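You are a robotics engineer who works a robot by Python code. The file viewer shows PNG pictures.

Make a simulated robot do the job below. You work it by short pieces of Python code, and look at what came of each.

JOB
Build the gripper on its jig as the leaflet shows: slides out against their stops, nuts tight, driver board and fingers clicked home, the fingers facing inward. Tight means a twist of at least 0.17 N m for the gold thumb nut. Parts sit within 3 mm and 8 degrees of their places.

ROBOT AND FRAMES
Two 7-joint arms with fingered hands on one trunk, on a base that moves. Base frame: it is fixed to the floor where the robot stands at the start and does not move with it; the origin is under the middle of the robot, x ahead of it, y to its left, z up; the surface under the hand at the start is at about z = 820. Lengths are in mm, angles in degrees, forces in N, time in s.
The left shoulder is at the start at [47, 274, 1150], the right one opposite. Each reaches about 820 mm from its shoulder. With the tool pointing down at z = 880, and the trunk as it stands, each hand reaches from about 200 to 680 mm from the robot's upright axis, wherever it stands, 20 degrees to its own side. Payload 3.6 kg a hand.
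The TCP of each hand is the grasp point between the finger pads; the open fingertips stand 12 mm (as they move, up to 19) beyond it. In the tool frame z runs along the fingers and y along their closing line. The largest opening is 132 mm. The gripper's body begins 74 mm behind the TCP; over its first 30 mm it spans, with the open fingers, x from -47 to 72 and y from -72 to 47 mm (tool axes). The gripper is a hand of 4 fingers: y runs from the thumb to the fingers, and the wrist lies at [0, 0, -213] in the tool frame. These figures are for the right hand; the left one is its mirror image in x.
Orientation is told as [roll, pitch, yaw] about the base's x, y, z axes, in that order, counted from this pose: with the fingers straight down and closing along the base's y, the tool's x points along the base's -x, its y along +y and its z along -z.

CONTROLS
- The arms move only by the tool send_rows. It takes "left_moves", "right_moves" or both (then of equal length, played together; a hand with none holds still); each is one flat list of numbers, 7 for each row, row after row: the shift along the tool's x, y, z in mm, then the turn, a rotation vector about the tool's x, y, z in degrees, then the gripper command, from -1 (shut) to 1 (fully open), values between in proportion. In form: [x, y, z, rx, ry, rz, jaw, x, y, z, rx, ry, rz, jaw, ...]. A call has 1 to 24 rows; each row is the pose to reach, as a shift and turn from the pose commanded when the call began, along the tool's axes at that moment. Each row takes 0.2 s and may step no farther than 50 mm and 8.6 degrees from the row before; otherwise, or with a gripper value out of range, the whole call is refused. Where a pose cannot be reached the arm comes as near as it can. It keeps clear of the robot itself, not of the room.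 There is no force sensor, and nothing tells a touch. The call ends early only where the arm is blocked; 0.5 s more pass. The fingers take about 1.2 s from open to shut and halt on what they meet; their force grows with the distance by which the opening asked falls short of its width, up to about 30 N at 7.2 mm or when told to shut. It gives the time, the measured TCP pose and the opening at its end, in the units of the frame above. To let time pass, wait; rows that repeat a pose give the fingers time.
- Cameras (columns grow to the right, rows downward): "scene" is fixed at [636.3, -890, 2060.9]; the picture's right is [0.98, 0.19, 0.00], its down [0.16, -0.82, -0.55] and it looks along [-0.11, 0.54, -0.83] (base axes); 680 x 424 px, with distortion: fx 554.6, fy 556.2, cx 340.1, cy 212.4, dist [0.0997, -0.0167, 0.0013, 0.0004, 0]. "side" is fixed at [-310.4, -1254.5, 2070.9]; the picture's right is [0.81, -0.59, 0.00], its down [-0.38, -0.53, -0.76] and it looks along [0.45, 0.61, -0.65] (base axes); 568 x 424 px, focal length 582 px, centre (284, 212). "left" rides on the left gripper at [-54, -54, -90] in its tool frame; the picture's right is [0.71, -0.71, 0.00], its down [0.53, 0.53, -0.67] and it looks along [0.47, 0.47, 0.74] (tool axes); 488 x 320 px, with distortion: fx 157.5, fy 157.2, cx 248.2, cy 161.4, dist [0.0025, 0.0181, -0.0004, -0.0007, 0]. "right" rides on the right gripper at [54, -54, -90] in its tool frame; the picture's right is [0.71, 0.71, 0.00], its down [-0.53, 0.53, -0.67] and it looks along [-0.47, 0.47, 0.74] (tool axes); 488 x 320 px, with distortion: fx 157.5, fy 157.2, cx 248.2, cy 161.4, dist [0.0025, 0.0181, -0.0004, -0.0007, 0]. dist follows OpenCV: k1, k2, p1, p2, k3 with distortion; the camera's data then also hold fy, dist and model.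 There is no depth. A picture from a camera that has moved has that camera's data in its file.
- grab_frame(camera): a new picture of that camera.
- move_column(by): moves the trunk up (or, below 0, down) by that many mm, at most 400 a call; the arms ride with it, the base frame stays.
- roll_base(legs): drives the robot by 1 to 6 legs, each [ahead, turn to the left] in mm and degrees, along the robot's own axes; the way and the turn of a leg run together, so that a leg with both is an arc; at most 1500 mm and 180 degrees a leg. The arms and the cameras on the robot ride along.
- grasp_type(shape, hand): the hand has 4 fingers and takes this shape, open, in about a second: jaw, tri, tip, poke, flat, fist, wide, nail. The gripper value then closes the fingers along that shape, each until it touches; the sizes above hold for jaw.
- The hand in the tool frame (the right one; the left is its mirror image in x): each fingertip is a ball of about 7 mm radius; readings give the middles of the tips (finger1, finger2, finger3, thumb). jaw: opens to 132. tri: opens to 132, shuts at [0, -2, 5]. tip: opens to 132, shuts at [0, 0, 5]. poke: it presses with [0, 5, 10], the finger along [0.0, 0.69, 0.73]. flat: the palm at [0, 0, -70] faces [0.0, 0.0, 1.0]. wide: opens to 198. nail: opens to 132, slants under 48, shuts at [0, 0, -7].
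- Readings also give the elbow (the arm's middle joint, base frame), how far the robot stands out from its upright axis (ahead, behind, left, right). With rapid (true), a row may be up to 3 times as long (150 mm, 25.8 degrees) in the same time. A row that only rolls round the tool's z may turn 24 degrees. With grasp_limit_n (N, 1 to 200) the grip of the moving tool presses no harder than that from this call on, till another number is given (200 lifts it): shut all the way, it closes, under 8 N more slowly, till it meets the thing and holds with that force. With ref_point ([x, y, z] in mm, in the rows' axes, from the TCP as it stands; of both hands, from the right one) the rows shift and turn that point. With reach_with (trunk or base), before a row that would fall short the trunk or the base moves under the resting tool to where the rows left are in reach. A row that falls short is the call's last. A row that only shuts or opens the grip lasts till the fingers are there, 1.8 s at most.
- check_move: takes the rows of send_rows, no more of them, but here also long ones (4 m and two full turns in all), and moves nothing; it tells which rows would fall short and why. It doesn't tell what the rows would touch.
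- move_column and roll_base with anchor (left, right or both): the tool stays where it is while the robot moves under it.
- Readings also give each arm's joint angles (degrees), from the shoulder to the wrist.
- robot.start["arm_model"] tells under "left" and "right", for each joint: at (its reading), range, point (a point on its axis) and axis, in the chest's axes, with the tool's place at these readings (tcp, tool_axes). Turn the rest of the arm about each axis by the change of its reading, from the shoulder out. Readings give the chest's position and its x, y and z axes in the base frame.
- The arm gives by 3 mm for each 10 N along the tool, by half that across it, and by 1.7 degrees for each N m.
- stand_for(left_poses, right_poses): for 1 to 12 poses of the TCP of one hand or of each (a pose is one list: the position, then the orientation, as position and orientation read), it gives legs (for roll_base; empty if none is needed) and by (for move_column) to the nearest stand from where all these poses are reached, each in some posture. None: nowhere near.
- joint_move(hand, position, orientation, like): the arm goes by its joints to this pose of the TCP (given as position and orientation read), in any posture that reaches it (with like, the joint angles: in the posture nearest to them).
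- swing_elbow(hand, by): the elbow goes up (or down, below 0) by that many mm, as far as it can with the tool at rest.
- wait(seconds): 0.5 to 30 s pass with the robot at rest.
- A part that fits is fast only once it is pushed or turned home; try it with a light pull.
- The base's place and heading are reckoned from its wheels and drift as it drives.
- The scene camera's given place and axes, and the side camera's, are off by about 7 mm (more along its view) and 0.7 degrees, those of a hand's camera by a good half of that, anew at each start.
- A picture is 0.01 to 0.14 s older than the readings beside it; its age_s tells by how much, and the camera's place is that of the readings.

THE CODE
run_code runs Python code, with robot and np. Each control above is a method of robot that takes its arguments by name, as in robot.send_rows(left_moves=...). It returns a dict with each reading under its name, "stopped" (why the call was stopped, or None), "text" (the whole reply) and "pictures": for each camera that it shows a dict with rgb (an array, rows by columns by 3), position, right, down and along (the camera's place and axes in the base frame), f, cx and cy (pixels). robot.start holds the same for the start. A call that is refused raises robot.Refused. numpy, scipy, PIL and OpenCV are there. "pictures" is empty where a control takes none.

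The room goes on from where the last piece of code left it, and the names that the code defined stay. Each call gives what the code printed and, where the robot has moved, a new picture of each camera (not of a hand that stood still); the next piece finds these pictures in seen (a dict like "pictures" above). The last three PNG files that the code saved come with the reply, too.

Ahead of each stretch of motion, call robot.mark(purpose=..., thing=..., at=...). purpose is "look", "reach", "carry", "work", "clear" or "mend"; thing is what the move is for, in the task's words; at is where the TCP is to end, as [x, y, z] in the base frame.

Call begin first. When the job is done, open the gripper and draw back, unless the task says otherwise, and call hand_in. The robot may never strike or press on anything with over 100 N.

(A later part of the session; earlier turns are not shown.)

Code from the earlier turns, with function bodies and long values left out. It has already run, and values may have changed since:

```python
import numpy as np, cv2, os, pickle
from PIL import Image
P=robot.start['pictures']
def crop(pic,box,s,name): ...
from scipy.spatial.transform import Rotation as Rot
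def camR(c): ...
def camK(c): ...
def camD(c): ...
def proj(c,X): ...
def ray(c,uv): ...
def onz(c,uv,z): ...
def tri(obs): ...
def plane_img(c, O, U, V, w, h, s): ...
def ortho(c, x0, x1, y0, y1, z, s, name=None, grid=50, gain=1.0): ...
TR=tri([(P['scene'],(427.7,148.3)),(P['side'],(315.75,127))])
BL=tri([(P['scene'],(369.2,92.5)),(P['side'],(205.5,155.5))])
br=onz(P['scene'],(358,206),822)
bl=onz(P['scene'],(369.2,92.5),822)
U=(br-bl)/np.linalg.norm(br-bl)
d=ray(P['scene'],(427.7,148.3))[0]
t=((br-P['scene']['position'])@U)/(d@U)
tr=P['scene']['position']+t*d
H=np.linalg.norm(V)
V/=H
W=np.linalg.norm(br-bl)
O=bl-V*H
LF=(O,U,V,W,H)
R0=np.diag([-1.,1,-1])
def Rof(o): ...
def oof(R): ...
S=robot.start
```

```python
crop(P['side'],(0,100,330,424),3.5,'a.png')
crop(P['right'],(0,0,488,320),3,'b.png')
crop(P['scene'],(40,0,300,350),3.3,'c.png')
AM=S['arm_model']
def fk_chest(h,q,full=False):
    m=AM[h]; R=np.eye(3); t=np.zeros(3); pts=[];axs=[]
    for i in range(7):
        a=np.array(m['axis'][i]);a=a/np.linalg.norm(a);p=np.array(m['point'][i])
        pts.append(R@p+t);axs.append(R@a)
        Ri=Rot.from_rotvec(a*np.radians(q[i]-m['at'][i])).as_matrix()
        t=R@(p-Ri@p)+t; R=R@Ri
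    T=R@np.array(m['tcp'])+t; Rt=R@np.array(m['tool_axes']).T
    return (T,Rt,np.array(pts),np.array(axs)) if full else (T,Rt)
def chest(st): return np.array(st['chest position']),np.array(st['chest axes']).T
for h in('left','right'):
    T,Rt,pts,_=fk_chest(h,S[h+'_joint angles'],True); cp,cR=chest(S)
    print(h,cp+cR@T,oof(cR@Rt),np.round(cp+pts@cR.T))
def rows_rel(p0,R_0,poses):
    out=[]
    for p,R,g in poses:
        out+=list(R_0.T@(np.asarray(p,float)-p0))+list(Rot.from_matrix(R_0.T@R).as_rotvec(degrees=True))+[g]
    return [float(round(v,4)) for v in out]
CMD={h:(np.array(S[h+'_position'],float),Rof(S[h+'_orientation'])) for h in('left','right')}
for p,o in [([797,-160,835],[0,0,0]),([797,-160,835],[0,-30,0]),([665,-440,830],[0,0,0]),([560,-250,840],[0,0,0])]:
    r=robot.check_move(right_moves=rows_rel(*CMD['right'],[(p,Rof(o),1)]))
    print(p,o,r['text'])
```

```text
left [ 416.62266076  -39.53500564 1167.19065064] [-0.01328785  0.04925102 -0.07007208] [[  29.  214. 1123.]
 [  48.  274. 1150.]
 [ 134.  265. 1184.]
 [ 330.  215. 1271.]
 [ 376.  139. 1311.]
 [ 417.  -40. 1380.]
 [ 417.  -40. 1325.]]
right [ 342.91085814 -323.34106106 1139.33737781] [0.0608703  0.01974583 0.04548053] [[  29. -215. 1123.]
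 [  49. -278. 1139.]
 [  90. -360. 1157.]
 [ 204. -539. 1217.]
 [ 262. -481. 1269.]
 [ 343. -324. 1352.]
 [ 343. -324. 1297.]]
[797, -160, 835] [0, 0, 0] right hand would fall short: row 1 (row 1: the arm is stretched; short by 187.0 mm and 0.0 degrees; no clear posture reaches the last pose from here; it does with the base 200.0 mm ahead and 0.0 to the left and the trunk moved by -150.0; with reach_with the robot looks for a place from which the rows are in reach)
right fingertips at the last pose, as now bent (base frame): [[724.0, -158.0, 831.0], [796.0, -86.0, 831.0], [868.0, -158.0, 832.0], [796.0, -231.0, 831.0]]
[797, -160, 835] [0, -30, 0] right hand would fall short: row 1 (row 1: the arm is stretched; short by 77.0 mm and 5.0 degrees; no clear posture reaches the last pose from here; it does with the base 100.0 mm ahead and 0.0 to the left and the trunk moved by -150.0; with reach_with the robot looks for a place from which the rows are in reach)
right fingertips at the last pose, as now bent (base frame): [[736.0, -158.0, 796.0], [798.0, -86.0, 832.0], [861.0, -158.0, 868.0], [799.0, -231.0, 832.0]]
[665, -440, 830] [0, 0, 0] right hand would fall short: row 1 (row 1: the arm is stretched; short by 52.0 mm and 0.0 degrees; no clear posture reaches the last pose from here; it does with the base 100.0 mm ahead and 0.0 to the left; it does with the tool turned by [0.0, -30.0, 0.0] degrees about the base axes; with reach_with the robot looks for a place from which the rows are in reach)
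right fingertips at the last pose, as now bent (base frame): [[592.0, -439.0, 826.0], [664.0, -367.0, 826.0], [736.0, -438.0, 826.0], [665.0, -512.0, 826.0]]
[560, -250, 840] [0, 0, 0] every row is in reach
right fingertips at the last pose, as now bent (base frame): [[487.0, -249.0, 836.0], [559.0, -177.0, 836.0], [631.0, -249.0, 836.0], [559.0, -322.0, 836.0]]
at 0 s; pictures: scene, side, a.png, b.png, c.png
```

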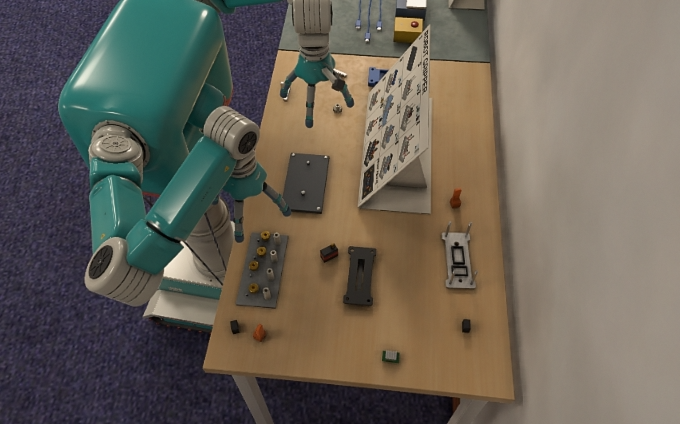

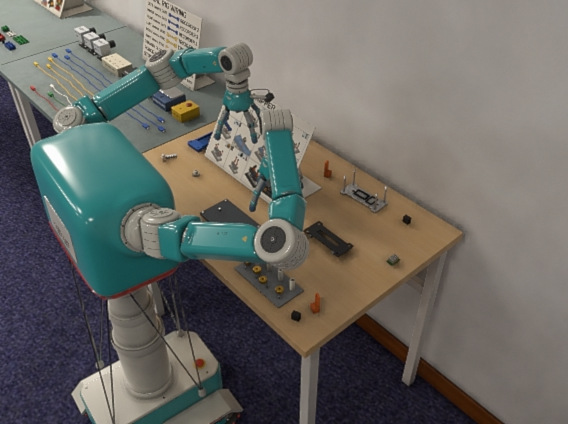

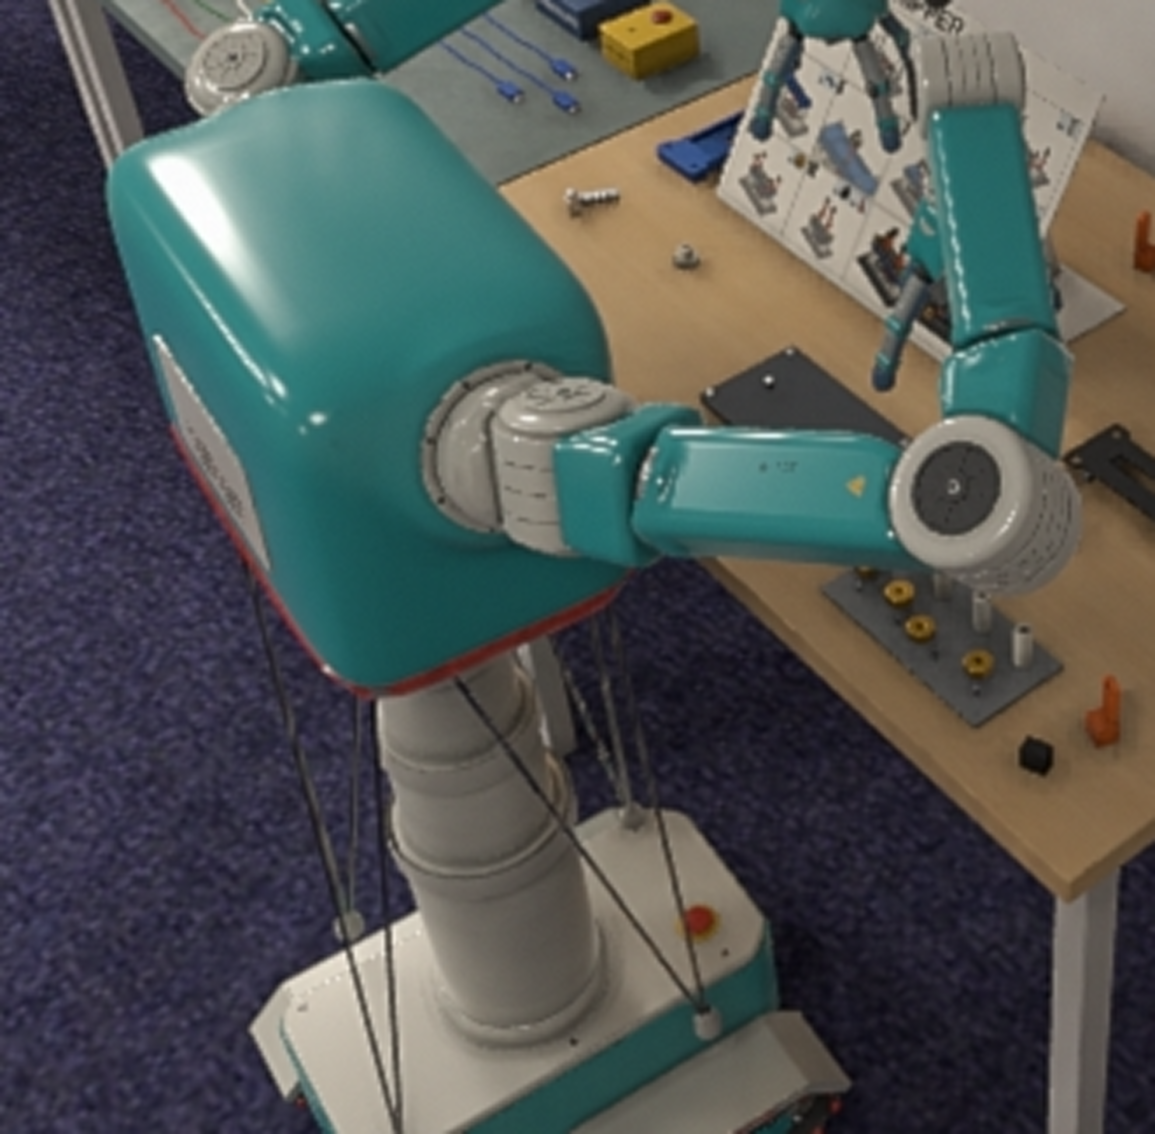

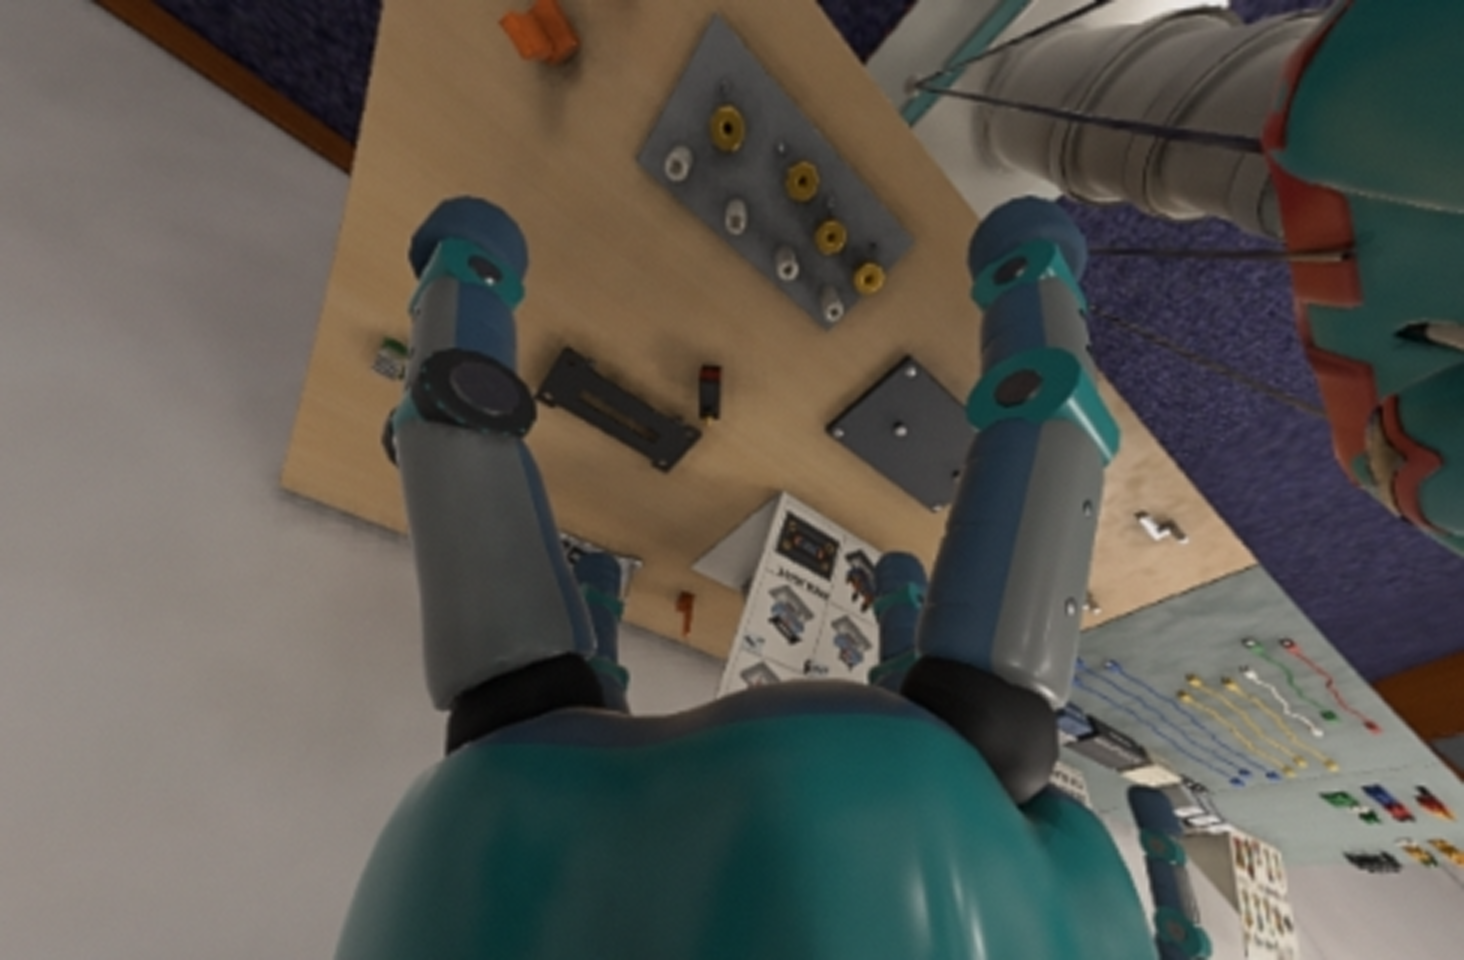

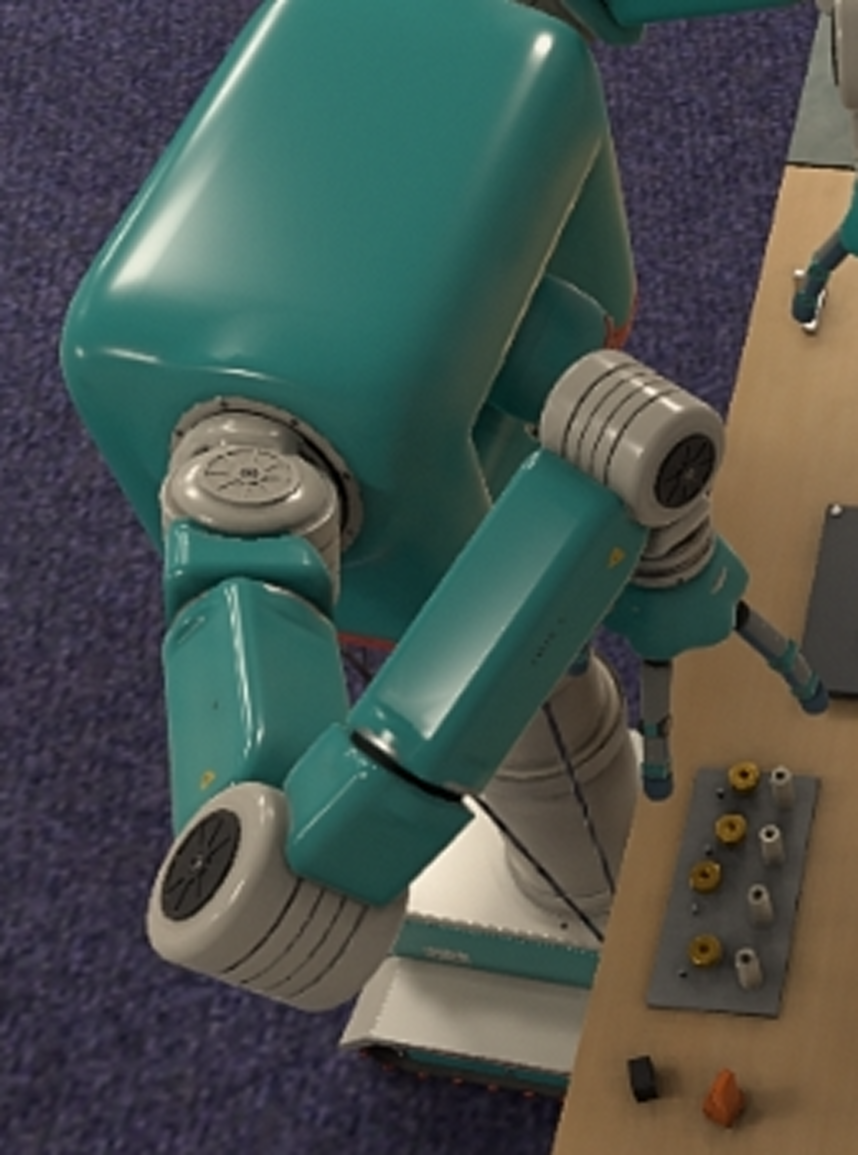

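```python
print('strut top',tri([(P['right'],(421.7,49.3)),(P['side'],(175.7,271.4))]))
print('strut bot',tri([(P['right'],(305,29.3)),(P['side'],(201.7,390))]))
print('table edge',onz(P['scene'],(204.2,368.7),820),onz(P['scene'],(278,50),820),onz(P['right'],(1255/3,567/3),820),onz(P['right'],(820/3,0),820),onz(P['left'],(1280/3,0),820),onz(P['left'],(622/3,595/3),820))
print('chest rear bottom corner',[onz(P['side'],(365/3.5,100+697/3.5),z) for z in (850,880,910)])
for hd in (0,):
  for p in ([797,-160,835,0,0,90],[797,-160,835,0,0,-90],[797,-160,835,0,-15,0],[665,-440,830,0,0,90],[828,-335,835,0,-15,0]):
    print(p,robot.stand_for(right_poses=[p])['text'].replace('\n',' | '))
print(robot.stand_for(right_poses=[[797,-160,835,0,0,0],[360,10,850,0,0,0]])['text'])
print(robot.stand_for(right_poses=[[665,-440,835,0,0,0],[360,10,850,0,0,0]])['text'])
```

```text
strut top (array([ 110.185272  , -140.87209081,  875.18172613]), [array([-7.5, -4.7]), array([-3.1, -4.2])])
strut bot (array([ 127.72859188, -160.5737476 ,  260.92443185]), [array([-0.1, -0. ]), array([-0.1, -0. ])])
table edge [ 259.20529459 -547.49742866  820.        ] [152.66130455 514.68727823 820.        ] [169.58728841 475.72734081 820.        ] [ 240.42318154 -360.61423483  820.        ] [ 244.72484807 -336.65631982  820.        ] [164.72169408 487.62760408 820.        ]
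chest rear bottom corner [array([ -89.0752909 , -115.01185866,  850.        ]), array([ -94.51368984, -143.01140346,  880.        ]), array([ -99.95208879, -171.01094825,  910.        ])]
[797, -160, 835, 0, 0, 90] legs: [[75.0, 0.0], [0.0, 60.0]] | by: 0.0
[797, -160, 835, 0, 0, -90] legs: [[75.0, 0.0], [0.0, 60.0]] | by: 0.0
[797, -160, 835, 0, -15, 0] legs: [[75.0, 0.0], [0.0, 30.0]] | by: -100.0
[665, -440, 830, 0, 0, 90] legs: [[0.0, -45.0], [106.1, 0.0], [0.0, 60.0]] | by: -100.0
[828, -335, 835, 0, -15, 0] legs: [[0.0, -45.0], [106.1, 0.0], [0.0, 105.0]] | by: 0.0
legs: [[0.0, -63.4], [167.7, 0.0], [0.0, 123.4]]
by: 0.0
legs: [[0.0, -45.0], [106.1, 0.0], [0.0, 60.0]]
by: -100.0
at 0 s; pictures: scene, side
```

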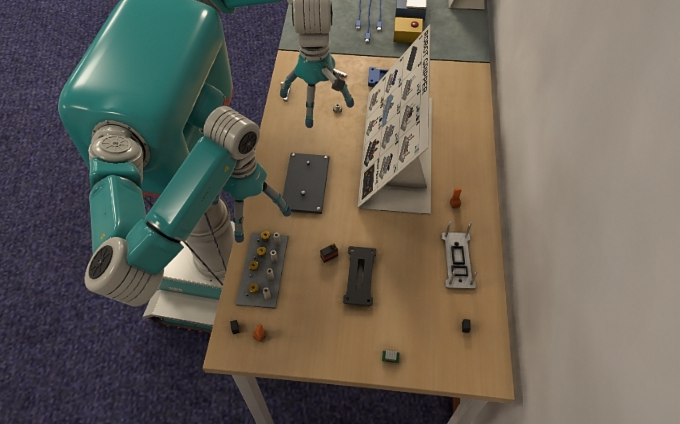

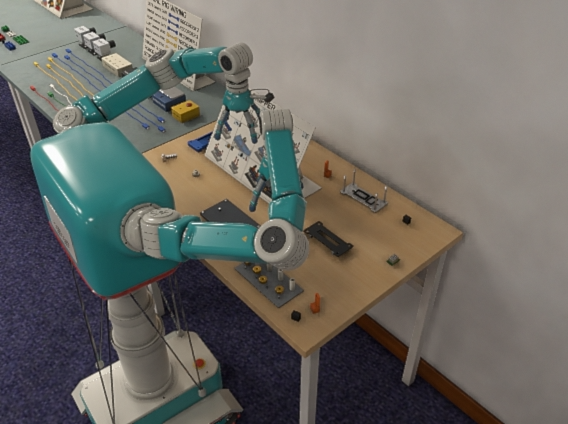

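```python
from scipy.interpolate import CubicSpline, PchipInterpolator
from scipy.spatial.transform import Slerp, RotationSpline
ST=dict(S); GR={'left':1.0,'right':1.0}; LOG=[]; PICS=[]
def Rz(a): return Rot.from_euler('z',a,degrees=True).as_matrix()
def Ry(a): return Rot.from_euler('y',a,degrees=True).as_matrix()
def Rx(a): return Rot.from_euler('x',a,degrees=True).as_matrix()
def ang(A,B): return np.degrees(Rot.from_matrix(A.T@B).magnitude())
def dense(p0,R_0,g0,wps,blend=40):
    # polyline with rounded corners; wps: (p,R,g)
    Ps=[np.array(p0,float)]+[np.array(w[0],float) for w in wps]; Rs=[R_0]+[w[1] for w in wps]; Gs=[g0]+[w[2] for w in wps]
    L=[max(np.linalg.norm(Ps[i+1]-Ps[i]),ang(Rs[i],Rs[i+1])*5.7,1e-3) for i in range(len(wps))]
    s=np.r_[0,np.cumsum(L)]; n=max(int(s[-1]/0.5),20); u=np.linspace(0,s[-1],n)
    sl=Slerp(s,Rot.from_matrix(np.array(Rs)))
    def at(u):
        u=np.clip(u,0,s[-1]); return np.stack([np.interp(u,s,np.array(Ps)[:,k]) for k in range(3)],-1), sl(u), np.interp(u,s,Gs)
    p,r,g=at(u); q=r.as_quat()
    for i in range(1,len(wps)):
        b=min(blend,L[i-1]*.5,L[i]*.5); m=np.abs(u-s[i])<b
        if not m.any(): continue
        t=(u[m]-s[i]+b)/(2*b)
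        pa,ra,_=at(s[i]-b+t*b); pb,rb,_=at(s[i]+t*b)
        p[m]=pa*(1-t[:,None])+pb*t[:,None]
        q[m]=(ra*Rot.from_rotvec((ra.inv()*rb).as_rotvec()*t[:,None])).as_quat()
    r=Rot.from_quat(q)
    d=np.maximum(np.linalg.norm(np.diff(p,axis=0),axis=1),np.degrees((r[:-1].inv()*r[1:]).magnitude())*5.7)+1e-9
    return np.r_[0,np.cumsum(d)],p,r,g
def profile(L,v,n=None,v_end=None):
    v_end=v_end or v/3
    def w(n):
        i=np.arange(n); return np.minimum.reduce([np.full(n,v*1.),v*(i+1)/2.5,v_end+(n-1-i)*v/3.])
    if n is None:
        n=1
        while w(n).sum()<L: n+=1
    a=w(n); return np.cumsum(a)/a.sum()*L
def plan(h,wps,v=45,n=None,blend=40,v_end=None,start=None):
    p0,R_0,g0=start or (*CMD[h],GR[h])
    wps=[(w[0],w[1] if w[1] is not None else R_0,(w[2] if len(w)>2 and w[2] is not None else g0)) for w in wps]
    s,p,r,g=dense(p0,R_0,g0,wps,blend)
    u=profile(s[-1],v,n,v_end); out=[]
    for x in u:
        i=min(np.searchsorted(s,x),len(s)-1); out.append((p[i],r[i].as_matrix(),float(g[i])))
    out[-1]=(np.array(wps[-1][0],float),wps[-1][1],wps[-1][2])
    return out
def plan2(lw,rw,**k):
    n=max(len(plan('left',lw,**k)),len(plan('right',rw,**k)))
    return plan('left',lw,n=n,**k),plan('right',rw,n=n,**k)
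def meas(h,st=None):
    st=st or ST; return np.array(st[h+'_position'],float),Rof(st[h+'_orientation'])
def upd(r):
    for k,v in r.items():
        if k!='pictures': ST[k]=v
    LOG.append({k:v for k,v in r.items() if k!='pictures'})
def show(hs=('left','right')):
    for h in hs:
        p,R=meas(h); print(h,'t',ST['t'],'pos',p,'ori',ST[h+'_orientation'],'w',ST[h+'_grip_width'],'| meas-cmd',np.round(p-CMD[h][0],1),np.round(Rot.from_matrix(R@CMD[h][1].T).as_rotvec(degrees=True),1),'q',ST[h+'_joint angles'])
def run(left=None,right=None,quiet=False,**kw):
    pl={h:x for h,x in(('left',left),('right',right)) if x}
    N=len(next(iter(pl.values()))); i=0
    nch=int(np.ceil(N/24)); sz=int(np.ceil(N/nch))
    while i<N:
        a={h+'_moves':rows_rel(*CMD[h],x[i:i+sz]) for h,x in pl.items()}
        r=robot.send_rows(**a,**kw); upd(r)
        for h,x in pl.items():
            e=x[i:i+sz][-1]; CMD[h]=(np.array(e[0],float),e[1]); GR[h]=e[2]
        if r['stopped'] or 'short' in r['text']:
            print('STOPPED',r['stopped'],r['text'][:600]); 
            for h in pl: print(h,'cmd',CMD[h][0]); CMD[h]=meas(h)
            show(pl); return r
        i+=sz
    if not quiet: show(pl)
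    return r
def chk(left=None,right=None):
    a={}
    for h,x in(('left',left),('right',right)):
        if x:
            if len(x)>24: x=[x[int(round(i))] for i in np.linspace(0,len(x)-1,24)]
            a[h+'_moves']=rows_rel(*CMD[h],x)
    t=robot.check_move(**a)['text']; print('\n'.join(l for l in t.split('\n') if 'fingertips at' not in l)); return t
def grab(cam,tag=''):
    r=robot.grab_frame(camera=cam); c=r['pictures'][cam]; c=dict(c); c['cam']=cam; c['tag']=tag
    c['st']={k:v for k,v in ST.items()}; c['st'].update({k:v for k,v in r.items() if k not in('pictures',) and v is not None}); c['id']=len(PICS); PICS.append(c); return c
for k in P: c=dict(P[k]); c['cam']=k; c['tag']='start'; c['st']=dict(ST); c['id']=len(PICS); PICS.append(c)
CAMP={'left':np.array([-54.,-54,-90]),'right':np.array([54.,-54,-90])}
def lookR(h,az,tilt):
    # camera on the near side looking toward azimuth az, fingers leaning that way by tilt
    base={'left':135,'right':45}[h]
    return Rz(az)@Ry(-tilt)@Rz(-base)@R0
O,U,V,W,H=LF; NIN=np.cross(U,V); NIN*=np.sign(NIN[0]); print(NIN)
def leafpt(u,v): return O+U*u+V*v
def lookpose(h,u,v,d,tilt=35,az=5.4):
    R=lookR(h,az,tilt); c=leafpt(u,v)-NIN*d; return c-R@CAMP[h],R
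pL,RL=lookpose('left',95,H-100,175); pR,RR=lookpose('right',325,H-100,175)
print(pL,oof(RL),pR,oof(RR))
l,r=plan2([([380,150,1090],Slerp([0,1],Rot.from_matrix([CMD['left'][1],RL]))(0.6).as_matrix(),1),(pL,RL,1)],[([400,-130,1060],Slerp([0,1],Rot.from_matrix([CMD['right'][1],RR]))(0.6).as_matrix(),1),(pR,RR,1)],blend=120)
WT=np.array([[105,0,-19],[-105,0,-19],[0,105,-19],[0,-105,-19.]])
for x in (l,r): print(len(x),[int(min(((O-(p+WT@R.T))@NIN))-7) for p,R,g in x])
print([int(np.linalg.norm(a[0]-b[0])) for a,b in zip(l,r)])
chk(l,r);
```

```text
[ 0.85398584  0.08074323 -0.51399291]
[505.26810353 285.60508695 967.80713598] [  26.34100107   23.92746472 -123.92268991] [526.91774502  56.6262822  967.80713598] [ 26.34100107 -23.92746472 -45.27731009]
19 [177, 178, 180, 183, 188, 193, 198, 198, 193, 185, 173, 159, 142, 121, 100, 79, 60, 47, 41]
19 [245, 238, 229, 220, 212, 203, 194, 183, 172, 160, 147, 132, 118, 102, 87, 72, 56, 46, 41]
[290, 285, 277, 271, 265, 258, 254, 250, 247, 244, 243, 241, 239, 237, 234, 232, 231, 230, 229]
every row is in reach
at 0 s; pictures: scene, side
```

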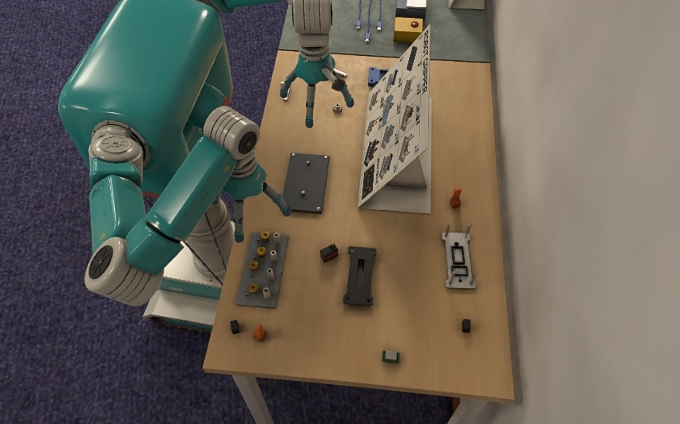

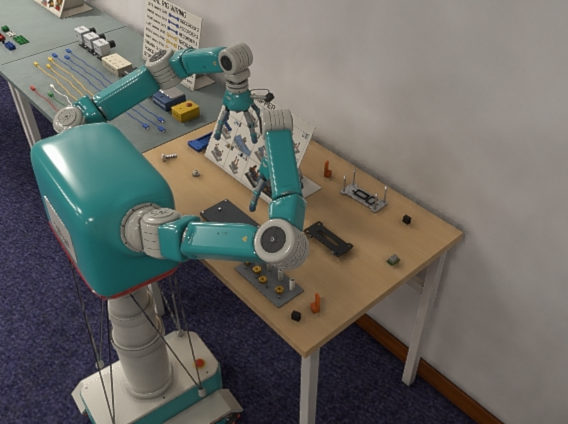

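```python
robot.mark(purpose='look',thing='leaflet',at=[float(v) for v in pR])
run(l,r)
for h in('left','right'):
    rr=robot.grasp_type(shape='wide',hand=h); upd(rr)
print(ST['left_fingertips'],ST['right_fingertips'],ST['chest position'])
cl=grab('left','leaf'); cr=grab('right','leaf'); cs=grab('scene','leaf'); cd=grab('side','leaf')
print(robot.grab_frame(camera='left')['text'])
Image.fromarray(plane_img(cl,O-U*10-V*10,U,V,W*.7,H+20,4)).save('a.png')
Image.fromarray(plane_img(cr,O+U*W*.35-V*10,U,V,W*.7,H+20,4)).save('b.png')
```

```text
left t 4.9 pos [505.4 285.7 970.1] ori [26.4, 23.8, -123.8] w 131.9 | meas-cmd [0.1 0.1 2.3] [-0.1  0.   0.1] q [91.4, 76.2, -87.6, 124.2, -118.0, 67.4, -142.8]
right t 4.9 pos [526.9  56.5 969.3] ori [26.3, -24.1, -45.1] w 131.7 | meas-cmd [-0.  -0.1  1.5] [-0.1 -0.1  0.2] q [94.1, 17.4, -73.9, 86.3, 56.9, -84.6, 38.7]
[[-102.8, 0.5, -15.3], [0.6, 102.2, -15.6], [102.3, 0.0, -16.4], [0.0, -103.6, -17.6]] [[104.1, 0.0, -16.0], [-0.1, 104.7, -16.8], [-104.0, 0.5, -17.6], [0.0, -103.6, -17.9]] [9.5, -0.3, 1118.1]
taken
at 7 s; pictures: scene, right, left, side, a.png, b.png
```

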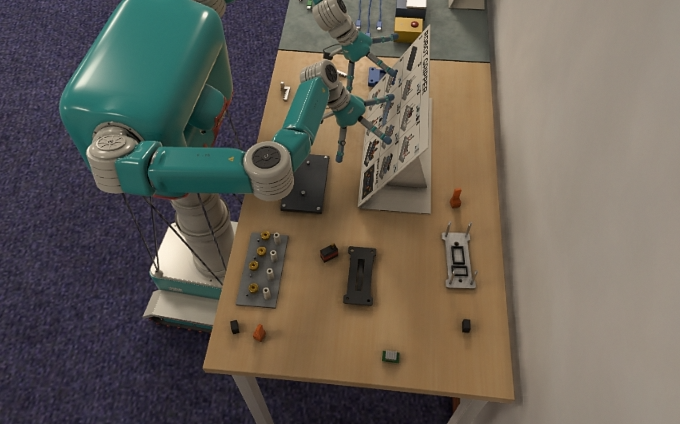

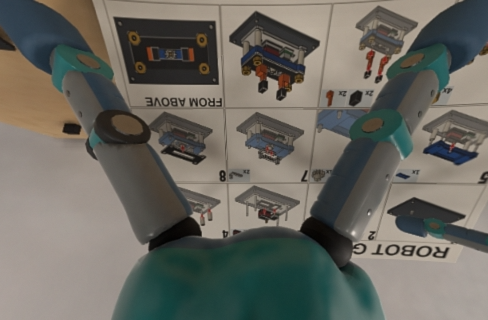

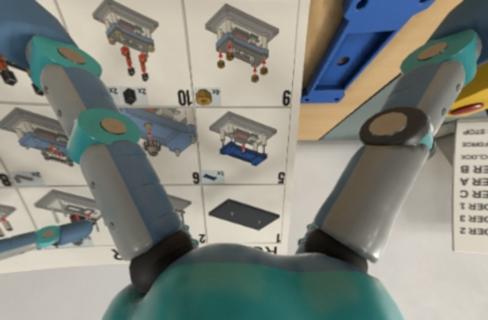

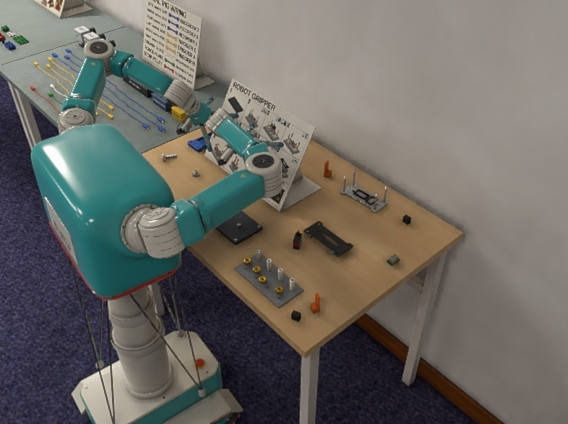

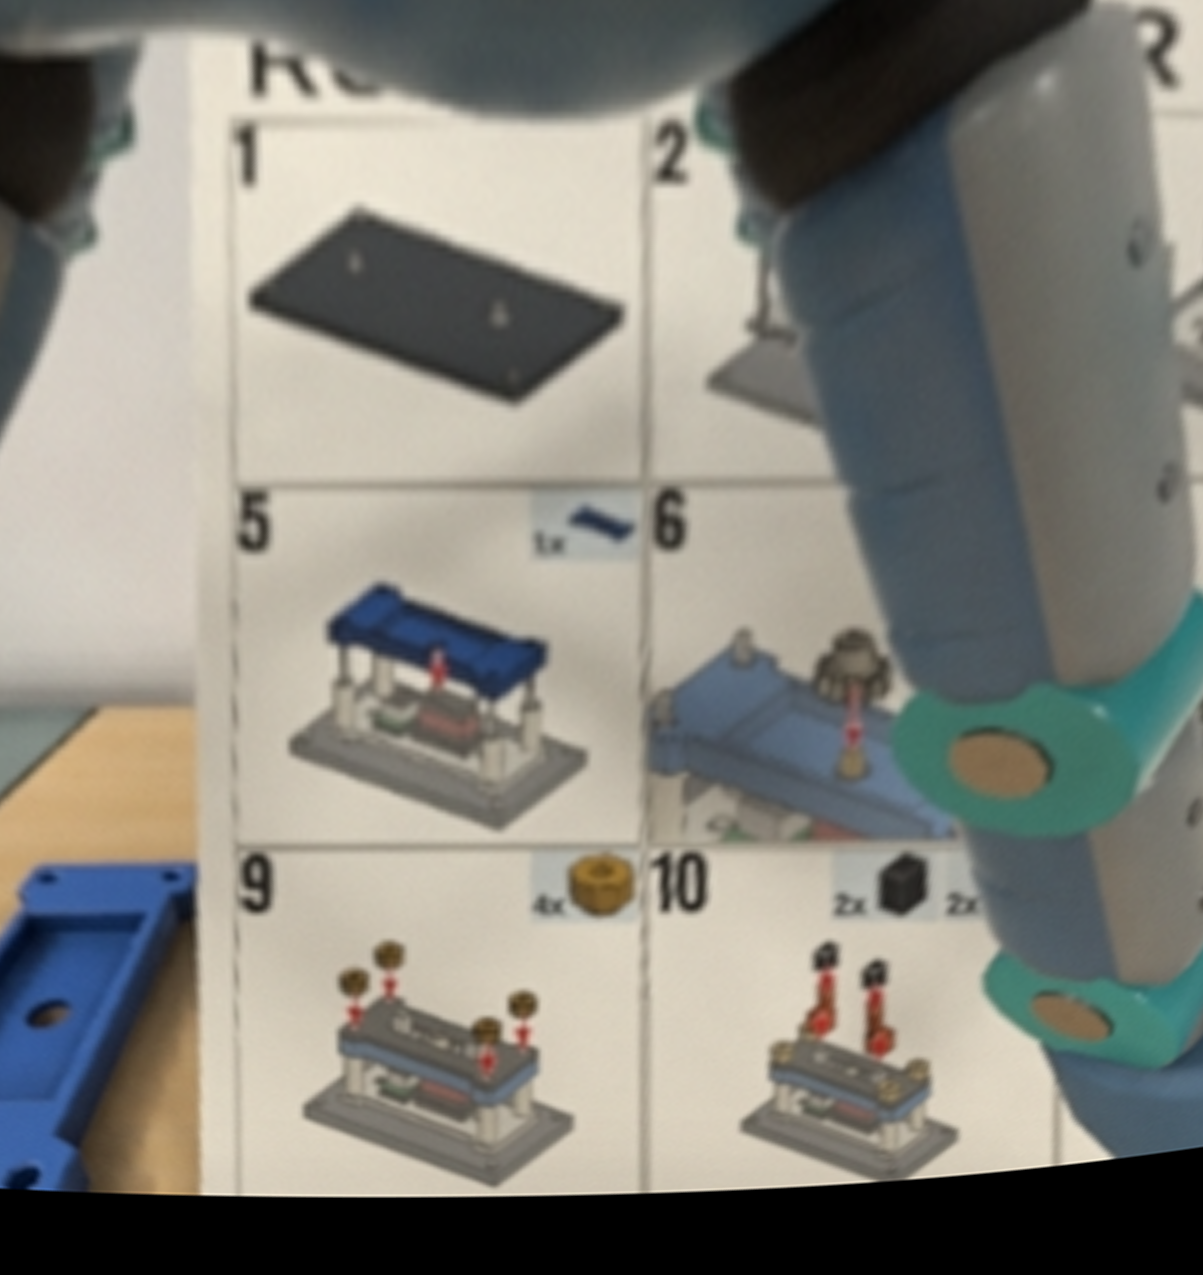

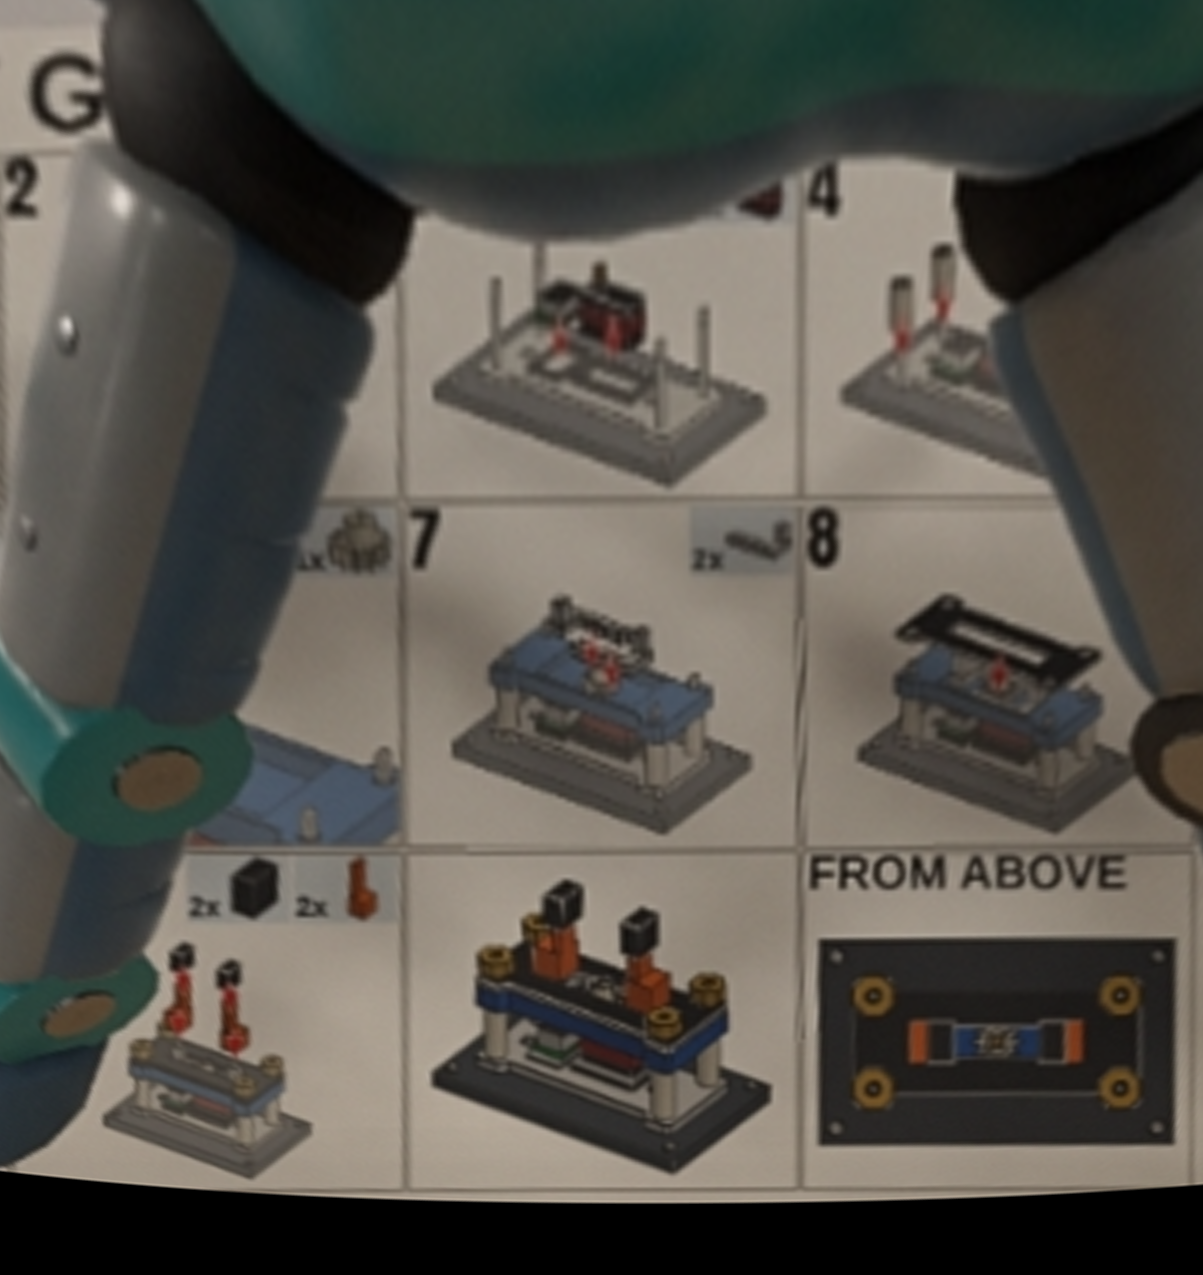

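```python
def grabn(cam,n=6,tag=''):
    c=grab(cam,tag); acc=c['rgb'].astype(np.float32)
    for i in range(n-1): acc+=robot.grab_frame(camera=cam)['pictures'][cam]['rgb']
    c['f32']=acc/n; c['rgb']=np.clip(acc/n+.5,0,255).astype(np.uint8); return c
cr=grabn('right',8,'leaf'); cl=grabn('left',8,'leaf')
print(cr['position'],PICS[5]['position'],np.abs(cr['f32']-PICS[5]['rgb']).mean())
def enh(im,gam=0.7,sharp=0,sig=3):
    im=im.astype(np.float32)
    if sharp: im=im+sharp*(im-cv2.GaussianBlur(im,(0,0),sig))
    im=np.clip(im/np.percentile(im,99.7),0,1)**gam
    return (im*255).astype(np.uint8)
def panel(c,u0,v0,w,h,s): return plane_img(c,O+U*u0+V*v0,U,V,w,h,s)
u0=W*.35
Image.fromarray(enh(panel(cr,u0+100,200,200,90,7),0.7,.6,6)).save('a.png')
Image.fromarray(enh(panel(cr,u0+100,113,200,90,7),0.8,.6,6)).save('b.png')
Image.fromarray(enh(panel(cr,u0+100,40,160,80,8),0.8,.6,7)).save('c.png')
for c in (PICS[1],PICS[2],cl,cr):
    h=c['cam'];p,R=meas(h,c['st']);print(h,np.round(R.T@(c['position']-p),2),np.round(camR(c)@R,4).tolist())
```

```text
[411.5  45.7 997.9] [411.5  45.7 997.9] 5.4020376
right [ 54.76 -53.7  -89.3 ] [[0.708, 0.7062, -0.0008], [-0.5249, 0.5256, -0.6694], [-0.4723, 0.4744, 0.7428]]
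left [-55.1 -52.2 -90.7] [[0.7075, -0.7067, -0.0018], [0.5242, 0.5265, -0.6693], [0.474, 0.4726, 0.7429]]
left [-53.72 -55.82 -90.4 ] [[0.7072, -0.707, -0.0002], [0.5262, 0.5264, -0.6679], [0.4724, 0.4722, 0.7442]]
right [ 55.7  -54.67 -90.13] [[0.7068, 0.7074, 0.0005], [-0.5264, 0.5263, -0.6677], [-0.4726, 0.4717, 0.7444]]
at 7 s; pictures: a.png, b.png, c.png
```

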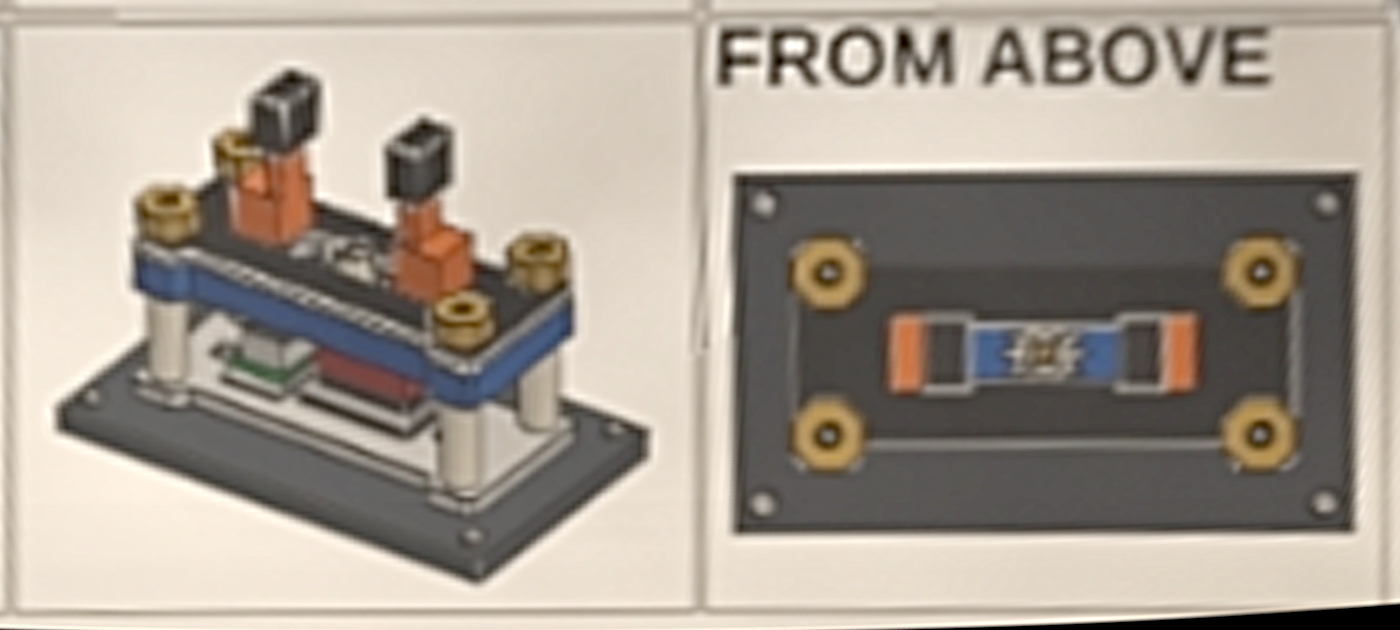

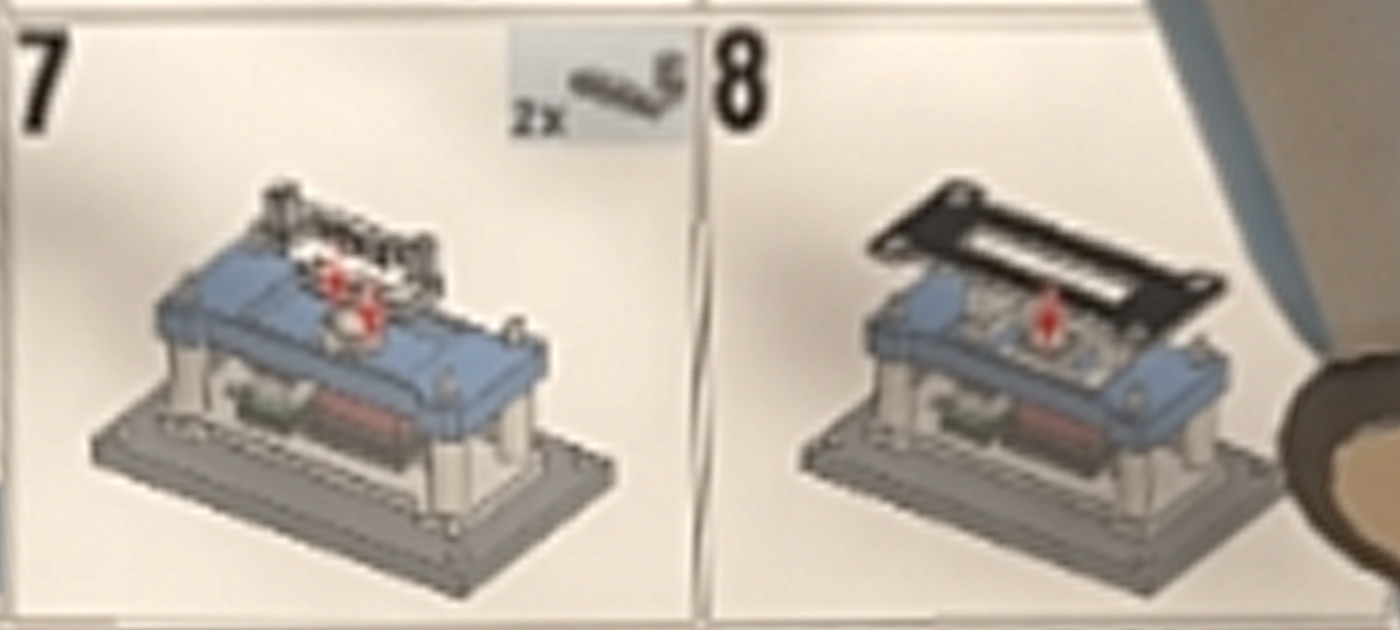

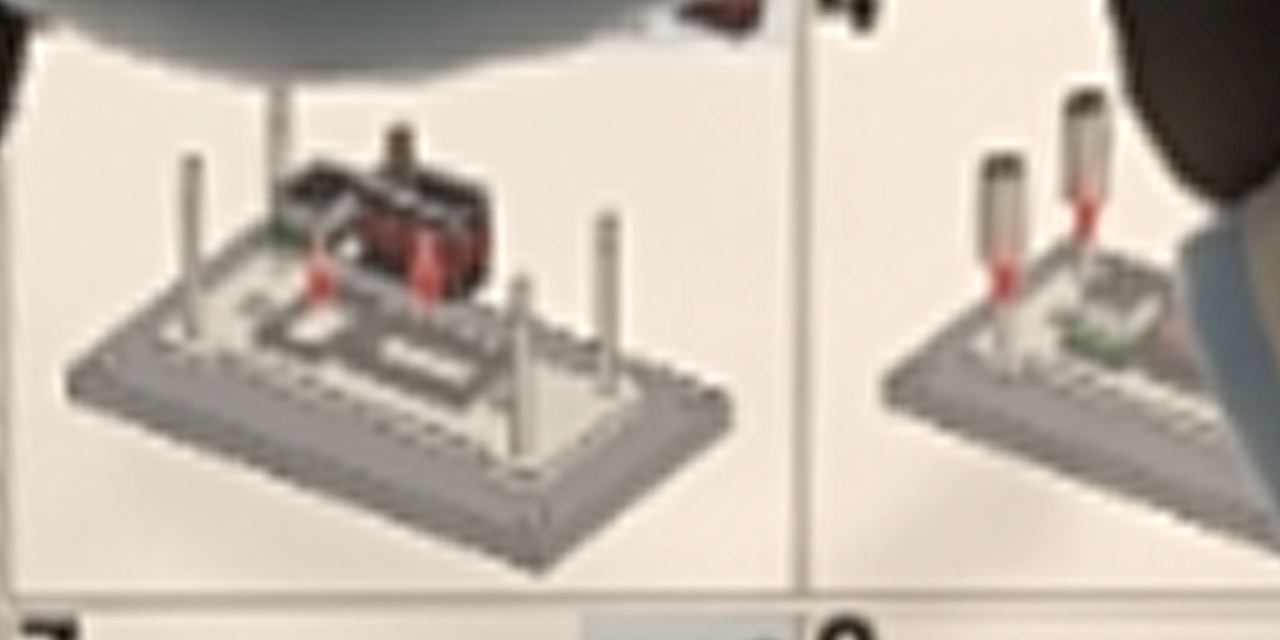

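```python
for L in LOG: print(L['t'],L['left_position'],L['left_orientation'],L['right_position'],L['right_orientation'],L['chest position'])
print(CMD['left'][0],oof(CMD['left'][1]),CMD['right'][0],oof(CMD['right'][1]))
r=robot.grab_frame(camera='right'); print(r.keys())
Image.fromarray(enh(panel(cl,40,110,200,90,7),0.9,.8,7)).save('a.png')
Image.fromarray(enh(panel(cl,40,200,200,90,7),0.9,.8,7)).save('b.png')
Image.fromarray(enh(panel(cr,u0,200,110,90,10),0.7,.6,8)).save('c.png')
```

```text
4.9 [505.4, 285.7, 970.1] [26.4, 23.8, -123.8] [526.9, 56.5, 969.3] [26.3, -24.1, -45.1] [9.4, -0.4, 1118.1]
5.8 [505.5, 285.6, 970.1] [26.4, 23.8, -123.8] [526.7, 56.1, 969.1] [26.3, -24.1, -45.1] [9.5, -0.3, 1118.1]
6.8 [505.5, 285.6, 970.0] [26.4, 23.8, -123.8] [526.7, 56.1, 969.0] [26.3, -24.1, -45.1] [9.5, -0.3, 1118.1]
[505.26810353 285.60508695 967.80713598] [  26.34100107   23.92746472 -123.92268991] [526.91774502  56.6262822  967.80713598] [ 26.34100107 -23.92746472 -45.27731009]
dict_keys(['stopped', 'text', 'taken', 'pictures'])
at 7 s; pictures: a.png, b.png, c.png
```

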